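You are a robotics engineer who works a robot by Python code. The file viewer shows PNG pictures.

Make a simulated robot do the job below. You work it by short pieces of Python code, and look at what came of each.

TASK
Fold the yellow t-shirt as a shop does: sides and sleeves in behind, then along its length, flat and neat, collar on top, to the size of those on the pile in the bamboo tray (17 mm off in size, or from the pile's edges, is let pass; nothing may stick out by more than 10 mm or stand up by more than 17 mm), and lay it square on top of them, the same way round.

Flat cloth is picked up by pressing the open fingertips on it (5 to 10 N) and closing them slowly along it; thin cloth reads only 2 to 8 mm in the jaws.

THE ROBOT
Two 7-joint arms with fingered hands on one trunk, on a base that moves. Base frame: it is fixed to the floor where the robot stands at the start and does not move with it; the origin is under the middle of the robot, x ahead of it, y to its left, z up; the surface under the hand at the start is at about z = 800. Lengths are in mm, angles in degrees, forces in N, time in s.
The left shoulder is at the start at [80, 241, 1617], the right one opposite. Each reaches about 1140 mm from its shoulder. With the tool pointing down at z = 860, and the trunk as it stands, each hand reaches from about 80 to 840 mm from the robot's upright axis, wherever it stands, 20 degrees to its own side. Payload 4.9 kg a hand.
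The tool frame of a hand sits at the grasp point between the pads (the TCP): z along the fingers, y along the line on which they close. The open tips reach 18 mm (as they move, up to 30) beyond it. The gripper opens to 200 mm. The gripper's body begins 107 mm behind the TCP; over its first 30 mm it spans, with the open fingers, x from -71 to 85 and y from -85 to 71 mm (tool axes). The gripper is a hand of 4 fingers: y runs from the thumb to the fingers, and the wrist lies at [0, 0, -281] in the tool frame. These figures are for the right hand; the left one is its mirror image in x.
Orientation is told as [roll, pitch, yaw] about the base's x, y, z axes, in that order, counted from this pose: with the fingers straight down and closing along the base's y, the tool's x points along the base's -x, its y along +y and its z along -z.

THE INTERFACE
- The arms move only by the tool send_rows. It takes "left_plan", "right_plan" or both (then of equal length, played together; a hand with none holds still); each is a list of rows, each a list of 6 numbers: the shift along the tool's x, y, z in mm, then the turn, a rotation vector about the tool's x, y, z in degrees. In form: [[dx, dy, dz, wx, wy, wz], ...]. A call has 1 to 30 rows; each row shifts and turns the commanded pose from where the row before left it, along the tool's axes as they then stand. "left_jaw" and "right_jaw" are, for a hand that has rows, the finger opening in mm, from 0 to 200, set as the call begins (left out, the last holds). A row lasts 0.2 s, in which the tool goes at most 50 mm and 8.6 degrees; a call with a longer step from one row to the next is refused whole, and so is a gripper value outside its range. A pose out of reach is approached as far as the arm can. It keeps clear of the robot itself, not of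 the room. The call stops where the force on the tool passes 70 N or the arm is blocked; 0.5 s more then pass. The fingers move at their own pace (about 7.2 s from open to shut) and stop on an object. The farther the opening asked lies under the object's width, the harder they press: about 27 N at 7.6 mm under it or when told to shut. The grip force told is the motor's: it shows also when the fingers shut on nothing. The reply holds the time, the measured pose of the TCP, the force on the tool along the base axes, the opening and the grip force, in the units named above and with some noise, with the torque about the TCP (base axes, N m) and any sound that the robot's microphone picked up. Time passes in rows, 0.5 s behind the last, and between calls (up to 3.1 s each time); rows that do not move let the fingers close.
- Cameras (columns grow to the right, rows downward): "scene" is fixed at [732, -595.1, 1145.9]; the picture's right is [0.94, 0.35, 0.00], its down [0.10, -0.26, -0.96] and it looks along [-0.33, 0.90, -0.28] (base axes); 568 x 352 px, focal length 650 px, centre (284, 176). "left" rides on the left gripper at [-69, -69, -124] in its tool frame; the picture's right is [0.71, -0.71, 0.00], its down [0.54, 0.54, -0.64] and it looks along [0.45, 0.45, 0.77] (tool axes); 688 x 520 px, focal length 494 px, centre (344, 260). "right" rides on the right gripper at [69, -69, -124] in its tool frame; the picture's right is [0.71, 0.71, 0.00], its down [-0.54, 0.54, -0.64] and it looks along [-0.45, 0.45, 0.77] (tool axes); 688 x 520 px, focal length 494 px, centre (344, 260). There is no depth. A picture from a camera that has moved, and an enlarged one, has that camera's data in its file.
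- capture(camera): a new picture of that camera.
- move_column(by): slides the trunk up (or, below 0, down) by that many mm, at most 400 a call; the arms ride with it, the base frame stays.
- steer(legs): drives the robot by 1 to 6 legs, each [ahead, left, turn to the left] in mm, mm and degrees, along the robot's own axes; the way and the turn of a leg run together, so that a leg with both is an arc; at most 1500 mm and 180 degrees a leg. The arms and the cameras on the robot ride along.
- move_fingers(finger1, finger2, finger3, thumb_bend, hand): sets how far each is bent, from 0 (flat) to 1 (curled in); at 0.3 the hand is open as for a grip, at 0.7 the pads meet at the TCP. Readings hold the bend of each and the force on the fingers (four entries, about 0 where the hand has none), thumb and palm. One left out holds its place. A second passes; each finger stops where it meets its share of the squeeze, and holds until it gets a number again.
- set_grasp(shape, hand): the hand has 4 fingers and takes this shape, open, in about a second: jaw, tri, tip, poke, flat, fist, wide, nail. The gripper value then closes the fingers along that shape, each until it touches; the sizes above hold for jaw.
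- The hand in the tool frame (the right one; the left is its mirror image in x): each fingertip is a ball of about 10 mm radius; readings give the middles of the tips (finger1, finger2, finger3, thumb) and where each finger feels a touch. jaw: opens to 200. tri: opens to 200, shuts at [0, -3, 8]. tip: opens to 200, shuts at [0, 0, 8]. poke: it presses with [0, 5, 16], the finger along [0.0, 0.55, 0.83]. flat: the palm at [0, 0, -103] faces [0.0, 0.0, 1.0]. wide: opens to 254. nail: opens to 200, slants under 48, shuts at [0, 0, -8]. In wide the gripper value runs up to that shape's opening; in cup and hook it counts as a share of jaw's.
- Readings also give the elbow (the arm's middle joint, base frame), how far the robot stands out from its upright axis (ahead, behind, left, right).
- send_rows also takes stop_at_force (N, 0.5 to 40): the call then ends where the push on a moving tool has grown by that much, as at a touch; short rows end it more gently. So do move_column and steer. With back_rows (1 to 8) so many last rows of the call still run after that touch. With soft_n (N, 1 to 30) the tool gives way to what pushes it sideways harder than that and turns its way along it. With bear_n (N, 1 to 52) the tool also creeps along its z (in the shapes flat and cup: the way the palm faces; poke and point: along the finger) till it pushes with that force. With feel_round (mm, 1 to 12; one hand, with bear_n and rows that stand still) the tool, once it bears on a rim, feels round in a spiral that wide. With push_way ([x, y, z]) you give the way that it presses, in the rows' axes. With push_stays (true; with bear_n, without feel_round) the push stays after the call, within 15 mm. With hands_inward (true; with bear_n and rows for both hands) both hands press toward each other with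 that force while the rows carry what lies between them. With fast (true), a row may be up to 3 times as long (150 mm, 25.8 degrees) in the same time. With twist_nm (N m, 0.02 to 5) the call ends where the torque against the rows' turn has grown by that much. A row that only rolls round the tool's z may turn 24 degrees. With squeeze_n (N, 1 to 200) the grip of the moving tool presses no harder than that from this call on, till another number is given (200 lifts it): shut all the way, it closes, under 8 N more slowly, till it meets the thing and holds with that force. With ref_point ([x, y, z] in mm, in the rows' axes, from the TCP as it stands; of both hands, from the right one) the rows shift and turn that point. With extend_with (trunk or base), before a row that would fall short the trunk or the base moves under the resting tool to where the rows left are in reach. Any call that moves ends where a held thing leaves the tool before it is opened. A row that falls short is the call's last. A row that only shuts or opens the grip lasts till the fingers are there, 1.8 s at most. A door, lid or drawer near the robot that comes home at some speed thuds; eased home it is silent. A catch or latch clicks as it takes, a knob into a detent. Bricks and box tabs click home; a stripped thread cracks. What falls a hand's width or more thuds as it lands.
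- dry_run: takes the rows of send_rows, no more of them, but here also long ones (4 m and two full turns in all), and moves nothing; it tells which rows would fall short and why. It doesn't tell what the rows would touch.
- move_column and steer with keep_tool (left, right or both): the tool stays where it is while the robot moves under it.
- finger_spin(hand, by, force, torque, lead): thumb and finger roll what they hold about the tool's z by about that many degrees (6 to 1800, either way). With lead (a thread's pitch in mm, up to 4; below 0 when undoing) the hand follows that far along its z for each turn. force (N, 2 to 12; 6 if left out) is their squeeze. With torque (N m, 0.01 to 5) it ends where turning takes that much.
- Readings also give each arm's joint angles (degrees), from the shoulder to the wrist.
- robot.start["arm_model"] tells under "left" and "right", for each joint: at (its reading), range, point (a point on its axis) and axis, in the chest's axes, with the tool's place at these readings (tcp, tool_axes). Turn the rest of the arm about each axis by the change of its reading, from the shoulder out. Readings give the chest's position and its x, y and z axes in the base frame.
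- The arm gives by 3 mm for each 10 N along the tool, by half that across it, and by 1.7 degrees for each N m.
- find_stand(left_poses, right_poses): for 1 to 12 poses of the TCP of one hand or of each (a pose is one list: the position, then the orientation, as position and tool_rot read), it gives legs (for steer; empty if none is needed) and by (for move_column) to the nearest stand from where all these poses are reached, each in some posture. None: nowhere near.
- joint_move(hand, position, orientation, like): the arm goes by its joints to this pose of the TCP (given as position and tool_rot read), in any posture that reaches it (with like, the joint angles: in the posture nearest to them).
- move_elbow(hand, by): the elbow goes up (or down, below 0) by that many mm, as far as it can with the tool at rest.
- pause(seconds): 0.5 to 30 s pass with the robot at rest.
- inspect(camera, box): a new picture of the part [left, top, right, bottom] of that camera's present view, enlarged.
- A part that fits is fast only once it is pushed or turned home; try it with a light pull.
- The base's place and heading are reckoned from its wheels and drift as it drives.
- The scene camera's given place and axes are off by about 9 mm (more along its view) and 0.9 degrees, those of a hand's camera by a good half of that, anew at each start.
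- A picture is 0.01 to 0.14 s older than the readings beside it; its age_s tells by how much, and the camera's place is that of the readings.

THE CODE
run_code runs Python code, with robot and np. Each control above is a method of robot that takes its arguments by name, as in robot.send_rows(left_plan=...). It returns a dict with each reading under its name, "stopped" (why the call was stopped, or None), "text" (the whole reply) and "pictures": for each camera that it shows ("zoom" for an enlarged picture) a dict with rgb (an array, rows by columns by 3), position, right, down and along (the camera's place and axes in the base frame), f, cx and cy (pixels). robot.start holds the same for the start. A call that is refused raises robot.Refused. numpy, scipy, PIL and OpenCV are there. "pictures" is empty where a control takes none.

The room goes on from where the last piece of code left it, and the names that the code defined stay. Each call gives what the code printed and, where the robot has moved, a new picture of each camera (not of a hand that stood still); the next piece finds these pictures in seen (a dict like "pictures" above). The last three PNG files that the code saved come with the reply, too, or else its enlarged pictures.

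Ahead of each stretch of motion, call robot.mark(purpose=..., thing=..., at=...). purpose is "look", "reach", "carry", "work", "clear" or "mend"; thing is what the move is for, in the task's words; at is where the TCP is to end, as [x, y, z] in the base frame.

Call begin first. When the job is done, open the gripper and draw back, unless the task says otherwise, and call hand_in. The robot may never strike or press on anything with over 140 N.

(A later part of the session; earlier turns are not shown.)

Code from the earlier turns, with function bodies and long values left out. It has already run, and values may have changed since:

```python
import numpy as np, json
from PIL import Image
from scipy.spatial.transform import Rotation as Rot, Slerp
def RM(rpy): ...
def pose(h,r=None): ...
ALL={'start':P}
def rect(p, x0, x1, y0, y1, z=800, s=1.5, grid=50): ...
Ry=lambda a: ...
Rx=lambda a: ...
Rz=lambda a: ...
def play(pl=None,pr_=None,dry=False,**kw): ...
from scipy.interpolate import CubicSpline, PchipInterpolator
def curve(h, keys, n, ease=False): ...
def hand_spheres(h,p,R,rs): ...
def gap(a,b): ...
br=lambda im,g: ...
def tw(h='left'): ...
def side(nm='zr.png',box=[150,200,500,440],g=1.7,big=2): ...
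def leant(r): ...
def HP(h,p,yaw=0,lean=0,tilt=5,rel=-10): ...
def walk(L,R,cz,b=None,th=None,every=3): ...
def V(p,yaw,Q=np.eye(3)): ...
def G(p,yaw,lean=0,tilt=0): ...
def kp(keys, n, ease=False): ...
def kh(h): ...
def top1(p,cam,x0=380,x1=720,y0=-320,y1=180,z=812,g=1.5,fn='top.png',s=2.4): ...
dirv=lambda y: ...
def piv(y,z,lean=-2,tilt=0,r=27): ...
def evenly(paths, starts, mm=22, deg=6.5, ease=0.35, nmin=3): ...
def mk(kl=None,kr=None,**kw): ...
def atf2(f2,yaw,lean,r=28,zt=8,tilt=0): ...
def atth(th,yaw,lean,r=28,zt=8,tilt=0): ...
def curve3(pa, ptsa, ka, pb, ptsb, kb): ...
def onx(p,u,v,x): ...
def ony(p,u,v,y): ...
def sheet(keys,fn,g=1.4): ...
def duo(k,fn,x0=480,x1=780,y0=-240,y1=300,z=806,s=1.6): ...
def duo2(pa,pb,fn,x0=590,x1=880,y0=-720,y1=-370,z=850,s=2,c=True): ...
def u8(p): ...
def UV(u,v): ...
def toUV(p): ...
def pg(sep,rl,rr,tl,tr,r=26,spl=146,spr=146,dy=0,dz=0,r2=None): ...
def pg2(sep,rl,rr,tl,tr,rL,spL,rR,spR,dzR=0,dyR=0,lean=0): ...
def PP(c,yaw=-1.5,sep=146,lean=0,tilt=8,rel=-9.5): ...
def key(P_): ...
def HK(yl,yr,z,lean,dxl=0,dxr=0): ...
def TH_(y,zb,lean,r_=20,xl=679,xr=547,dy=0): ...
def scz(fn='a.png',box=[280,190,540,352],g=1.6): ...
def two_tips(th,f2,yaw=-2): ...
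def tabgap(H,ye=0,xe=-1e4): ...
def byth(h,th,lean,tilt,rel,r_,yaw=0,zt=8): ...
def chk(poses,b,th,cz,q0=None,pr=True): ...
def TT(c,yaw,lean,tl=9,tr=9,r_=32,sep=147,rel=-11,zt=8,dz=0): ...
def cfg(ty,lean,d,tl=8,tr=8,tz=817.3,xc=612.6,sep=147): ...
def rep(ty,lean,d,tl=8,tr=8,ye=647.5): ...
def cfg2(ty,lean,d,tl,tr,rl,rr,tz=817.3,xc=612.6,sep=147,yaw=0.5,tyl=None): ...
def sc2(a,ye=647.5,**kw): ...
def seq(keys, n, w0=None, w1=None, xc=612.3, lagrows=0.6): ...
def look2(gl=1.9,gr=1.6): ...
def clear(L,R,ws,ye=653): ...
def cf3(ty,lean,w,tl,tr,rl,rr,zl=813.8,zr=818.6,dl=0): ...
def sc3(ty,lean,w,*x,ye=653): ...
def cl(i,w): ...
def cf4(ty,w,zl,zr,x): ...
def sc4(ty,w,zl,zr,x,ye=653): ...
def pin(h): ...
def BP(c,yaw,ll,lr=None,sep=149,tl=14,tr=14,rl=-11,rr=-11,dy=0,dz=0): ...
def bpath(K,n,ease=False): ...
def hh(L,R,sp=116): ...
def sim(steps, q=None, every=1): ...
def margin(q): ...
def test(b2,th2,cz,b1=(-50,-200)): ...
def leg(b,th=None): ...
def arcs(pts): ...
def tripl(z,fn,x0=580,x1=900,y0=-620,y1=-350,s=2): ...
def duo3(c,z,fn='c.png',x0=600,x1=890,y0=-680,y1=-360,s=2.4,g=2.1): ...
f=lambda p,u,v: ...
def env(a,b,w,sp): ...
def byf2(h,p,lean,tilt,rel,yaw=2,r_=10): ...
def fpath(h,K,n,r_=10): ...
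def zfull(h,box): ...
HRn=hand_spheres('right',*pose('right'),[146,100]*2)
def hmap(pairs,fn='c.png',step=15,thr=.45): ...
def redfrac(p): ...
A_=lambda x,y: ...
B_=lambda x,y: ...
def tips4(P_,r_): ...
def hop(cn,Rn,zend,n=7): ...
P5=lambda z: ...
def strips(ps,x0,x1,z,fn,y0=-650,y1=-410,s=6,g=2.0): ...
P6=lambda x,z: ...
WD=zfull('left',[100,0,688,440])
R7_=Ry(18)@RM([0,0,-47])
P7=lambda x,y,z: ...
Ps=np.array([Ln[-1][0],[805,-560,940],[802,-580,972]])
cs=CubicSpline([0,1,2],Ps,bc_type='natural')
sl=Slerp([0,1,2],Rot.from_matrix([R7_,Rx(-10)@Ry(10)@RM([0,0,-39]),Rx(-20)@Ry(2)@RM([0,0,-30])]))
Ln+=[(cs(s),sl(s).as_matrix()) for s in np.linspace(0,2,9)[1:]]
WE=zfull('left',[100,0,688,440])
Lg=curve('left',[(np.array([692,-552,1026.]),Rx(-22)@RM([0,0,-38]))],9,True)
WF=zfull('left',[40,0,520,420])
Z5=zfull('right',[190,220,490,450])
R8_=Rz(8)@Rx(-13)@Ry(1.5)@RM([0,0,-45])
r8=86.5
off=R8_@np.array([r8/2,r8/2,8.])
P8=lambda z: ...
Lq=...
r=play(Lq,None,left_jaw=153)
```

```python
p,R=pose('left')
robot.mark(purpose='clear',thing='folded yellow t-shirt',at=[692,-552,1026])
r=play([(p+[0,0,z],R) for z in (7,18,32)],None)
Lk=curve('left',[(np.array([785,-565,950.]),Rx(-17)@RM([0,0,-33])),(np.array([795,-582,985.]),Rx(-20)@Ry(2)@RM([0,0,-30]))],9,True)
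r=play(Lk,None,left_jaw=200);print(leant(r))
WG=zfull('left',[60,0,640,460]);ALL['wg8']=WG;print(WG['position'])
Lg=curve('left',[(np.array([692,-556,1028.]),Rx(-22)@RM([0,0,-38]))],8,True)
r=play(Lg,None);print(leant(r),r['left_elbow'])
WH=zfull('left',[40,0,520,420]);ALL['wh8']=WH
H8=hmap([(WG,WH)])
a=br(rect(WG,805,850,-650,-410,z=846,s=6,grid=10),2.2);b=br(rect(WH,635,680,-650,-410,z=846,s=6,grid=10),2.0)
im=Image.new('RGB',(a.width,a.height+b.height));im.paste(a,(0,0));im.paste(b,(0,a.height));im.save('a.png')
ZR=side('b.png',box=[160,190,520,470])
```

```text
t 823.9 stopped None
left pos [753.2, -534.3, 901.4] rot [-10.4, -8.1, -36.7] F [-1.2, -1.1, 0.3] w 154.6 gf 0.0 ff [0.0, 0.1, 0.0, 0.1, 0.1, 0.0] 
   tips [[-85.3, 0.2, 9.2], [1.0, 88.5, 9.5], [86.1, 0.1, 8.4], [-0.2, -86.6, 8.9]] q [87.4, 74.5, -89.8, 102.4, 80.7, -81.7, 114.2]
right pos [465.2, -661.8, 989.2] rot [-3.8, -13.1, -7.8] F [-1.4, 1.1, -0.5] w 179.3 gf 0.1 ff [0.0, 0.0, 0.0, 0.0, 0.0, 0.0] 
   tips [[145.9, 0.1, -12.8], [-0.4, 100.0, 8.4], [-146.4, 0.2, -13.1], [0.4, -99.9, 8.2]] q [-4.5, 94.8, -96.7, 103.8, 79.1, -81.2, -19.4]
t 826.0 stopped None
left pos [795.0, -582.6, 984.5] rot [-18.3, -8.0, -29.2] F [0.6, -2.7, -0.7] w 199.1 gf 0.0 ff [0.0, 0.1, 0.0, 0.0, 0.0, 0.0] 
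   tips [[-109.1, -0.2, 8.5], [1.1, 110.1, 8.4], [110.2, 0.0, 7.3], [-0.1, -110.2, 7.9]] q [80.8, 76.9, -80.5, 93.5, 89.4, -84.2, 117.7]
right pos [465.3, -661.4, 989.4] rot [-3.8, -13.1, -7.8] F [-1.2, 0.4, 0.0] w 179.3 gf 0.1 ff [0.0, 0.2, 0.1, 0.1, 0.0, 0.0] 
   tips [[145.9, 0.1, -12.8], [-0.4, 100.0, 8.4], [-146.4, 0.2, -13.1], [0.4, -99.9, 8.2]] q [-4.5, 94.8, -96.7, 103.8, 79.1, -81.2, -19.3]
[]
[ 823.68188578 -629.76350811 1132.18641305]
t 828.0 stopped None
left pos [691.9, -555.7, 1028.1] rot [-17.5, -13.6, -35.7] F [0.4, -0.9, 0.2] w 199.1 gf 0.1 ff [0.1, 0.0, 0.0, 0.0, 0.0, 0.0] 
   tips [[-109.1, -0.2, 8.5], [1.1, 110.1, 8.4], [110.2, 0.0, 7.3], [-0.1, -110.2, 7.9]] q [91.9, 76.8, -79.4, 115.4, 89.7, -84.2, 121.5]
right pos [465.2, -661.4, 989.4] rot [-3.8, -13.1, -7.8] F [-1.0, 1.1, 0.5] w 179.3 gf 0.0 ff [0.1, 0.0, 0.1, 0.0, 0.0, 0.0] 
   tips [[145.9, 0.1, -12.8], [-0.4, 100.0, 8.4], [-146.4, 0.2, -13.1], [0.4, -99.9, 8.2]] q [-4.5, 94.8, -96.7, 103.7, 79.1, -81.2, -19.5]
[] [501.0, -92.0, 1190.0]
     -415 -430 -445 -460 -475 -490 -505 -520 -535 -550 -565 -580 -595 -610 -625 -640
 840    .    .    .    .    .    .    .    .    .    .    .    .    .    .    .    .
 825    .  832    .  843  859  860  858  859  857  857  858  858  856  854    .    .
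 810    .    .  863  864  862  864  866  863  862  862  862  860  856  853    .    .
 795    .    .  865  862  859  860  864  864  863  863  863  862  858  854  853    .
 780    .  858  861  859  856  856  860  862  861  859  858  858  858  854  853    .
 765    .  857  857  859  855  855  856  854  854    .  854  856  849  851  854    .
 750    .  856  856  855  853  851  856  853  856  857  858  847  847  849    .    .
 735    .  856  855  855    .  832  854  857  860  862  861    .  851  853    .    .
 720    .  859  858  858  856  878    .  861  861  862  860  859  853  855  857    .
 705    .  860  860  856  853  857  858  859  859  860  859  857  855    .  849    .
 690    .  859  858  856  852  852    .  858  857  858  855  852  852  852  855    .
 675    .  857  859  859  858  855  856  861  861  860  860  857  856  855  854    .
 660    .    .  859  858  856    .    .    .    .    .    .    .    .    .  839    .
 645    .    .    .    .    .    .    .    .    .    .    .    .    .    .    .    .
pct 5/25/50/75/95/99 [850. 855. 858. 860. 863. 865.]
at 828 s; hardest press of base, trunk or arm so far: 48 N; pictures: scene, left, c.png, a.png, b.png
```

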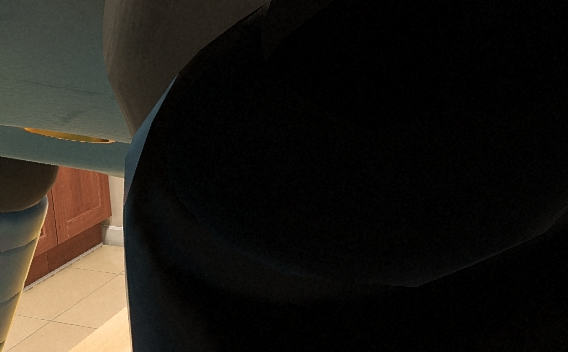

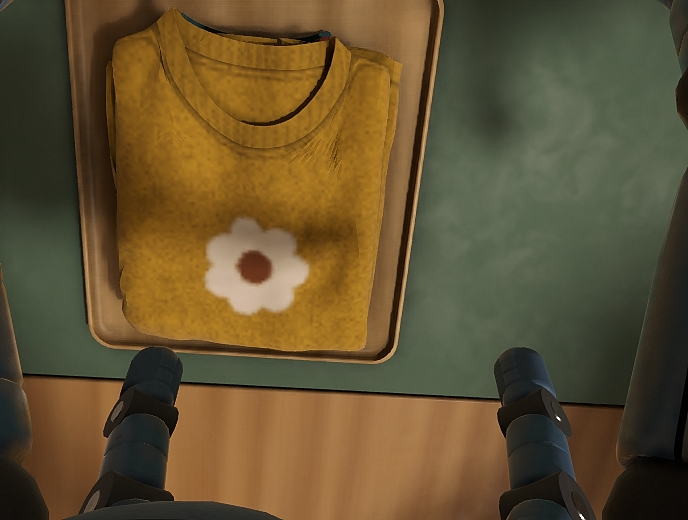

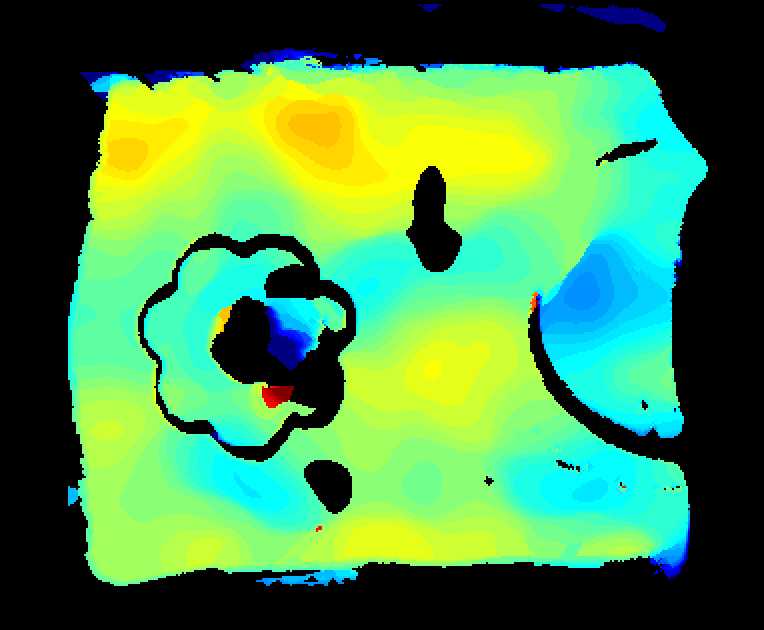

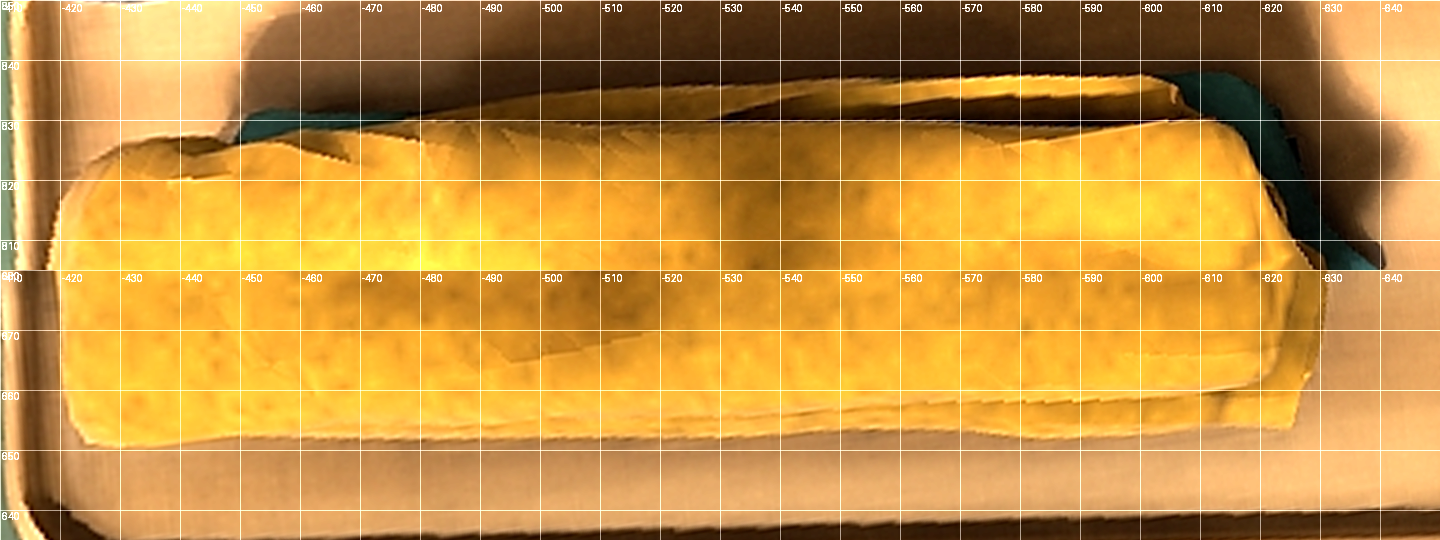

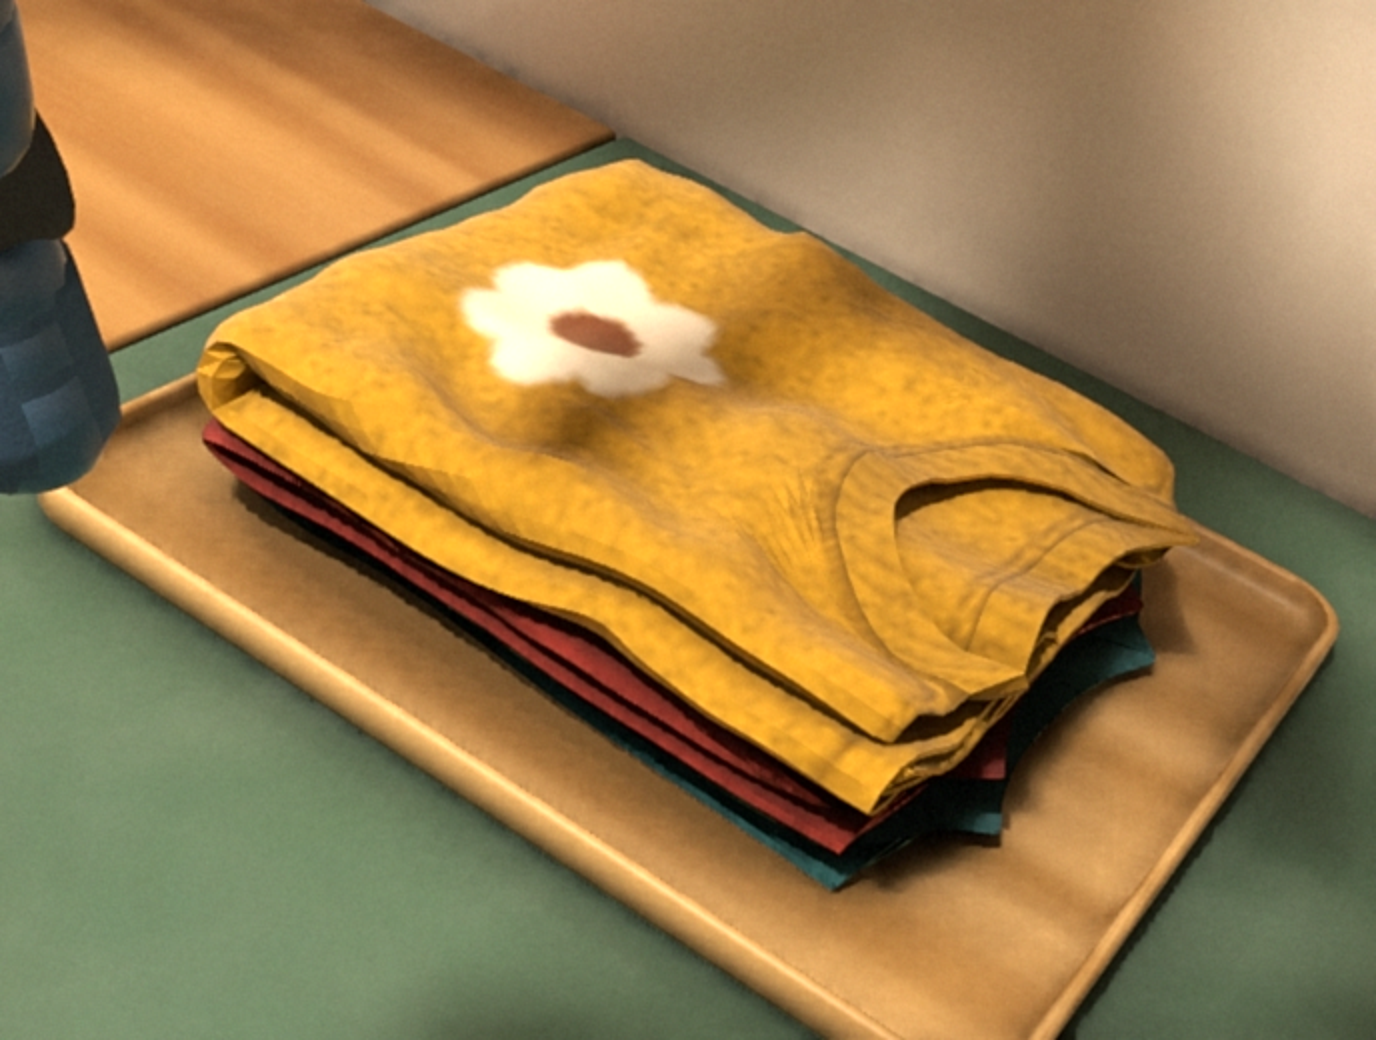

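```python
Lz=curve('left',[(np.array([560,-520,1060.]),Rx(-20)@Ry(-8)@RM([0,0,-40]))],9,True)
Rz_=curve('right',[(np.array([350,-740,1010.]),HP('right',[0,0,0],-10,4,12,-11)[1])],9,True)
print([round(float(gap(hand_spheres('left',*a,[110]*4),hand_spheres('right',*b,[146,110]*2)))) for a,b in zip(Lz,Rz_)]);walk(Lz,Rz_,1283,every=4);play(Lz,Rz_,dry=True)
```

```text
[35, 47, 61, 78, 95, 104, 100, 97, 97]
0 l e0 elb[498, -89, 1189] q[92, 77, -80, 116, 89, -84, 122] r e0 elb[155, -973, 1316] q[-4, 95, -97, 104, 79, -81, -19] 233
4 l e0 elb[470, -56, 1194] q[98, 78, -79, 130, 87, -85, 130] r e0 elb[112, -1019, 1326] q[4, 96, -96, 114, 80, -82, -11] 240
8 l e0 elb[450, -44, 1172] q[101, 74, -76, 141, 84, -91, 136] r e0 elb[68, -1054, 1333] q[12, 97, -94, 122, 81, -83, -6] 241
every row is in reach
left fingertips at the last pose, as now bent (base frame): [[645.0, -586.0, 1088.0], [632.0, -441.0, 1033.0], [478.0, -461.0, 1018.0], [492.0, -606.0, 1072.0]]
right fingertips at the last pose, as now bent (base frame): [[214.0, -688.0, 991.0], [387.0, -647.0, 999.0], [481.0, -788.0, 1054.0], [316.0, -834.0, 1005.0]]
at 828 s; hardest press of base, trunk or arm so far: 48 N; pictures: scene
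```

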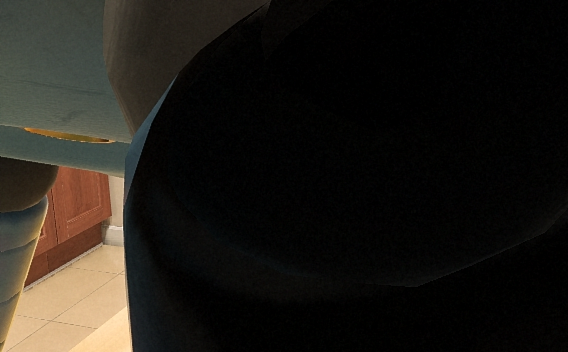

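```python
Lz=curve('left',[(np.array([590,-470,1055.]),Rx(-20)@Ry(-4)@RM([0,0,-40]))],8,True)
HRn=hand_spheres('right',*pose('right'),[146,100]*2);g_=[round(float(gap(hand_spheres('left',*a,[110]*4),HRn))) for a in Lz];print(g_);walk(Lz,None,1283,every=4)
if min(g_)>20:
    robot.mark(purpose='clear',thing='folded yellow t-shirt',at=[590,-470,1055])
    r=play(Lz,None)
    if r: print(leant(r),r['text'][-120:])
ZR=side('b.png',box=[160,190,520,470])
```

```text
[30, 33, 42, 52, 61, 56, 47, 42]
0 l e0 elb[496, -87, 1188] q[93, 77, -80, 116, 90, -84, 121] 
4 l e0 elb[449, -45, 1168] q[101, 74, -77, 128, 89, -90, 123] 
7 l e0 elb[425, -75, 1070] q[101, 59, -66, 134, 84, -107, 123] 
t 830.1 stopped None
left pos [590.3, -470.0, 1054.7] rot [-13.4, -15.7, -37.2] F [-0.1, -3.6, -0.9] w 199.1 gf 0.0 ff [0.1, 0.0, 0.0, 0.0, 0.0, 0.0] 
   tips [[-109.1, -0.2, 8.5], [1.1, 110.1, 8.4], [110.2, 0.0, 7.3], [-0.1, -110.2, 7.9]] q [106.8, 74.1, -75.4, 135.0, 90.3, -90.9, 124.5]
right pos [465.3, -661.2, 988.8] rot [-3.8, -13.1, -7.8] F [-1.5, 1.4, 0.3] w 179.3 gf 0.0 ff [0.0, 0.0, 0.0, 0.1, 0.0, 0.1] 
   tips [[145.9, 0.1, -12.8], [-0.4, 100.0, 8.4], [-146.4, 0.2, -13.1], [0.4, -99.9, 8.2]] q [-4.5, 94.8, -96.6, 103.6, 79.2, -81.2, -19.6]
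[] .6766, -0.7363, -0.003], [0.7363, 0.6766, -0.0032], [0.0043, 0.0, 1.0]]
hardest press of base, trunk or arm so far: 48 N
at 830 s; hardest press of base, trunk or arm so far: 48 N; pictures: scene, left, b.png
```

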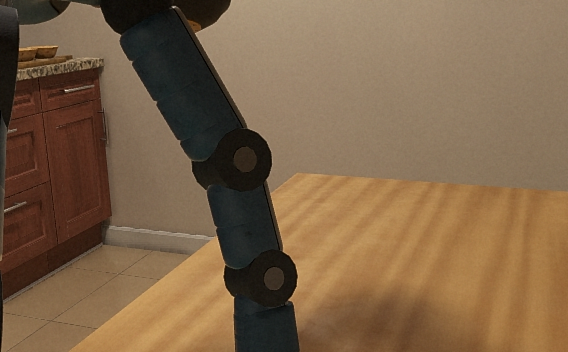

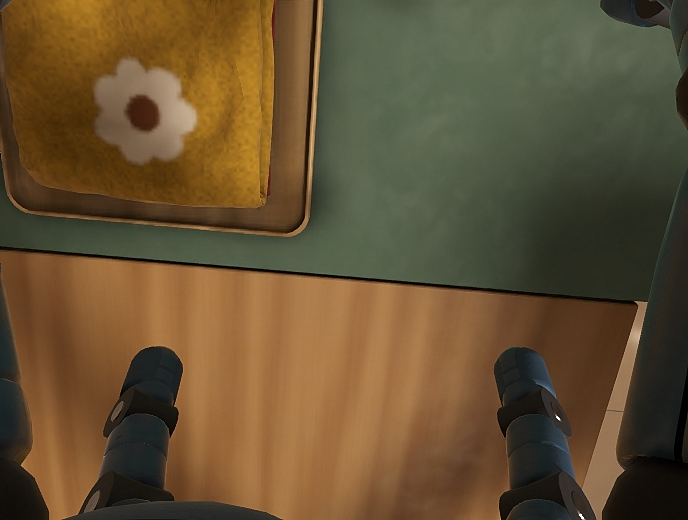

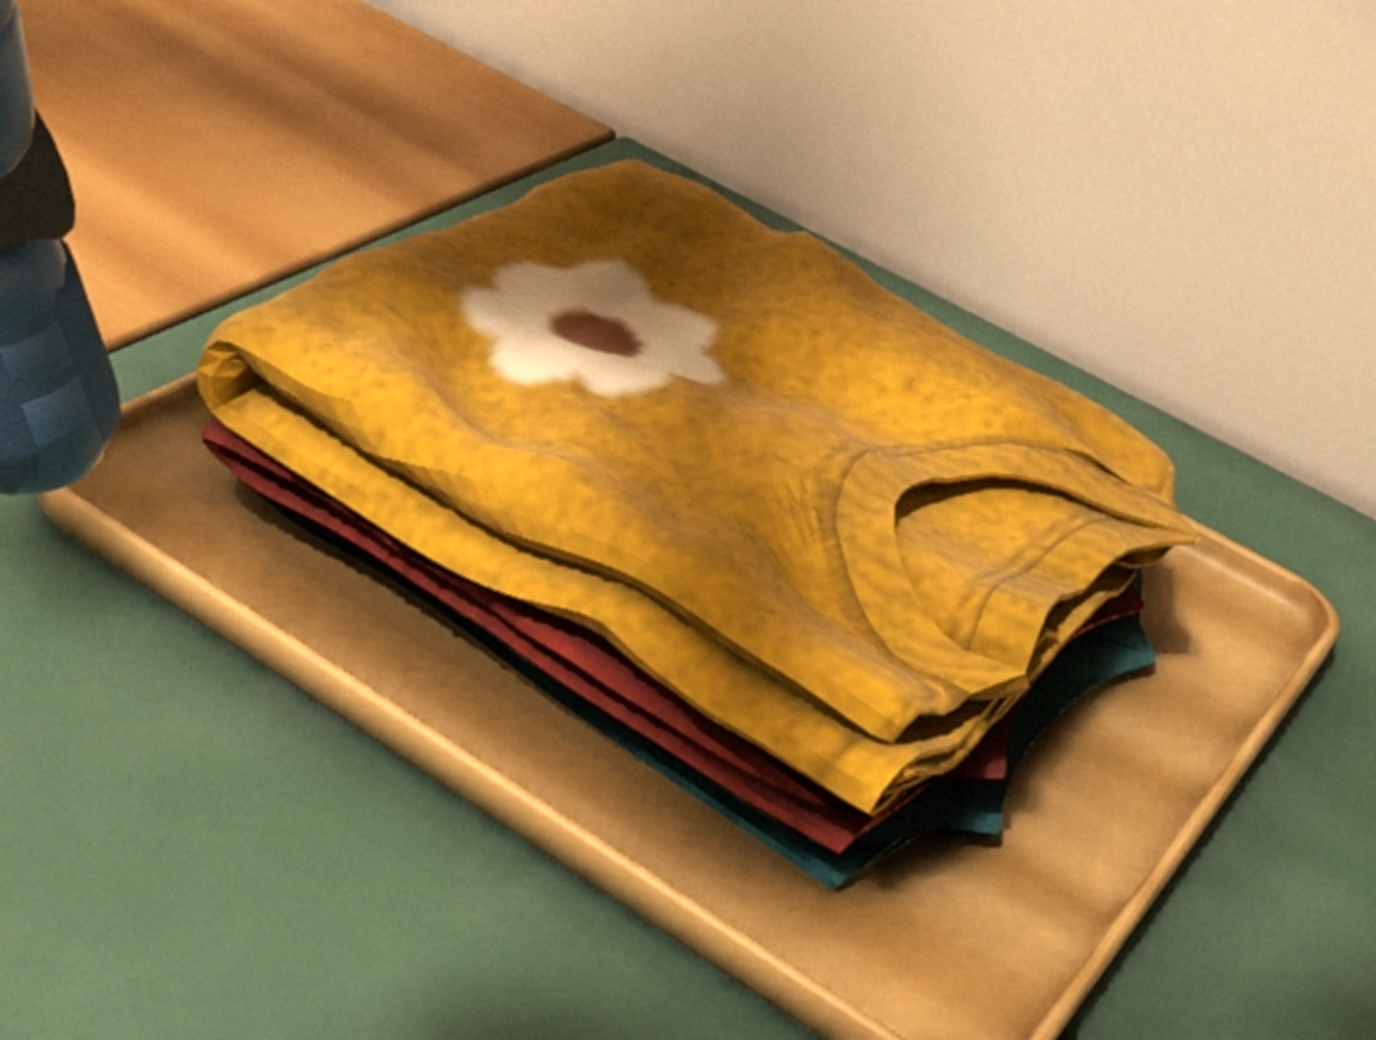

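Request:
hand_in()

```text
Handed in.
```

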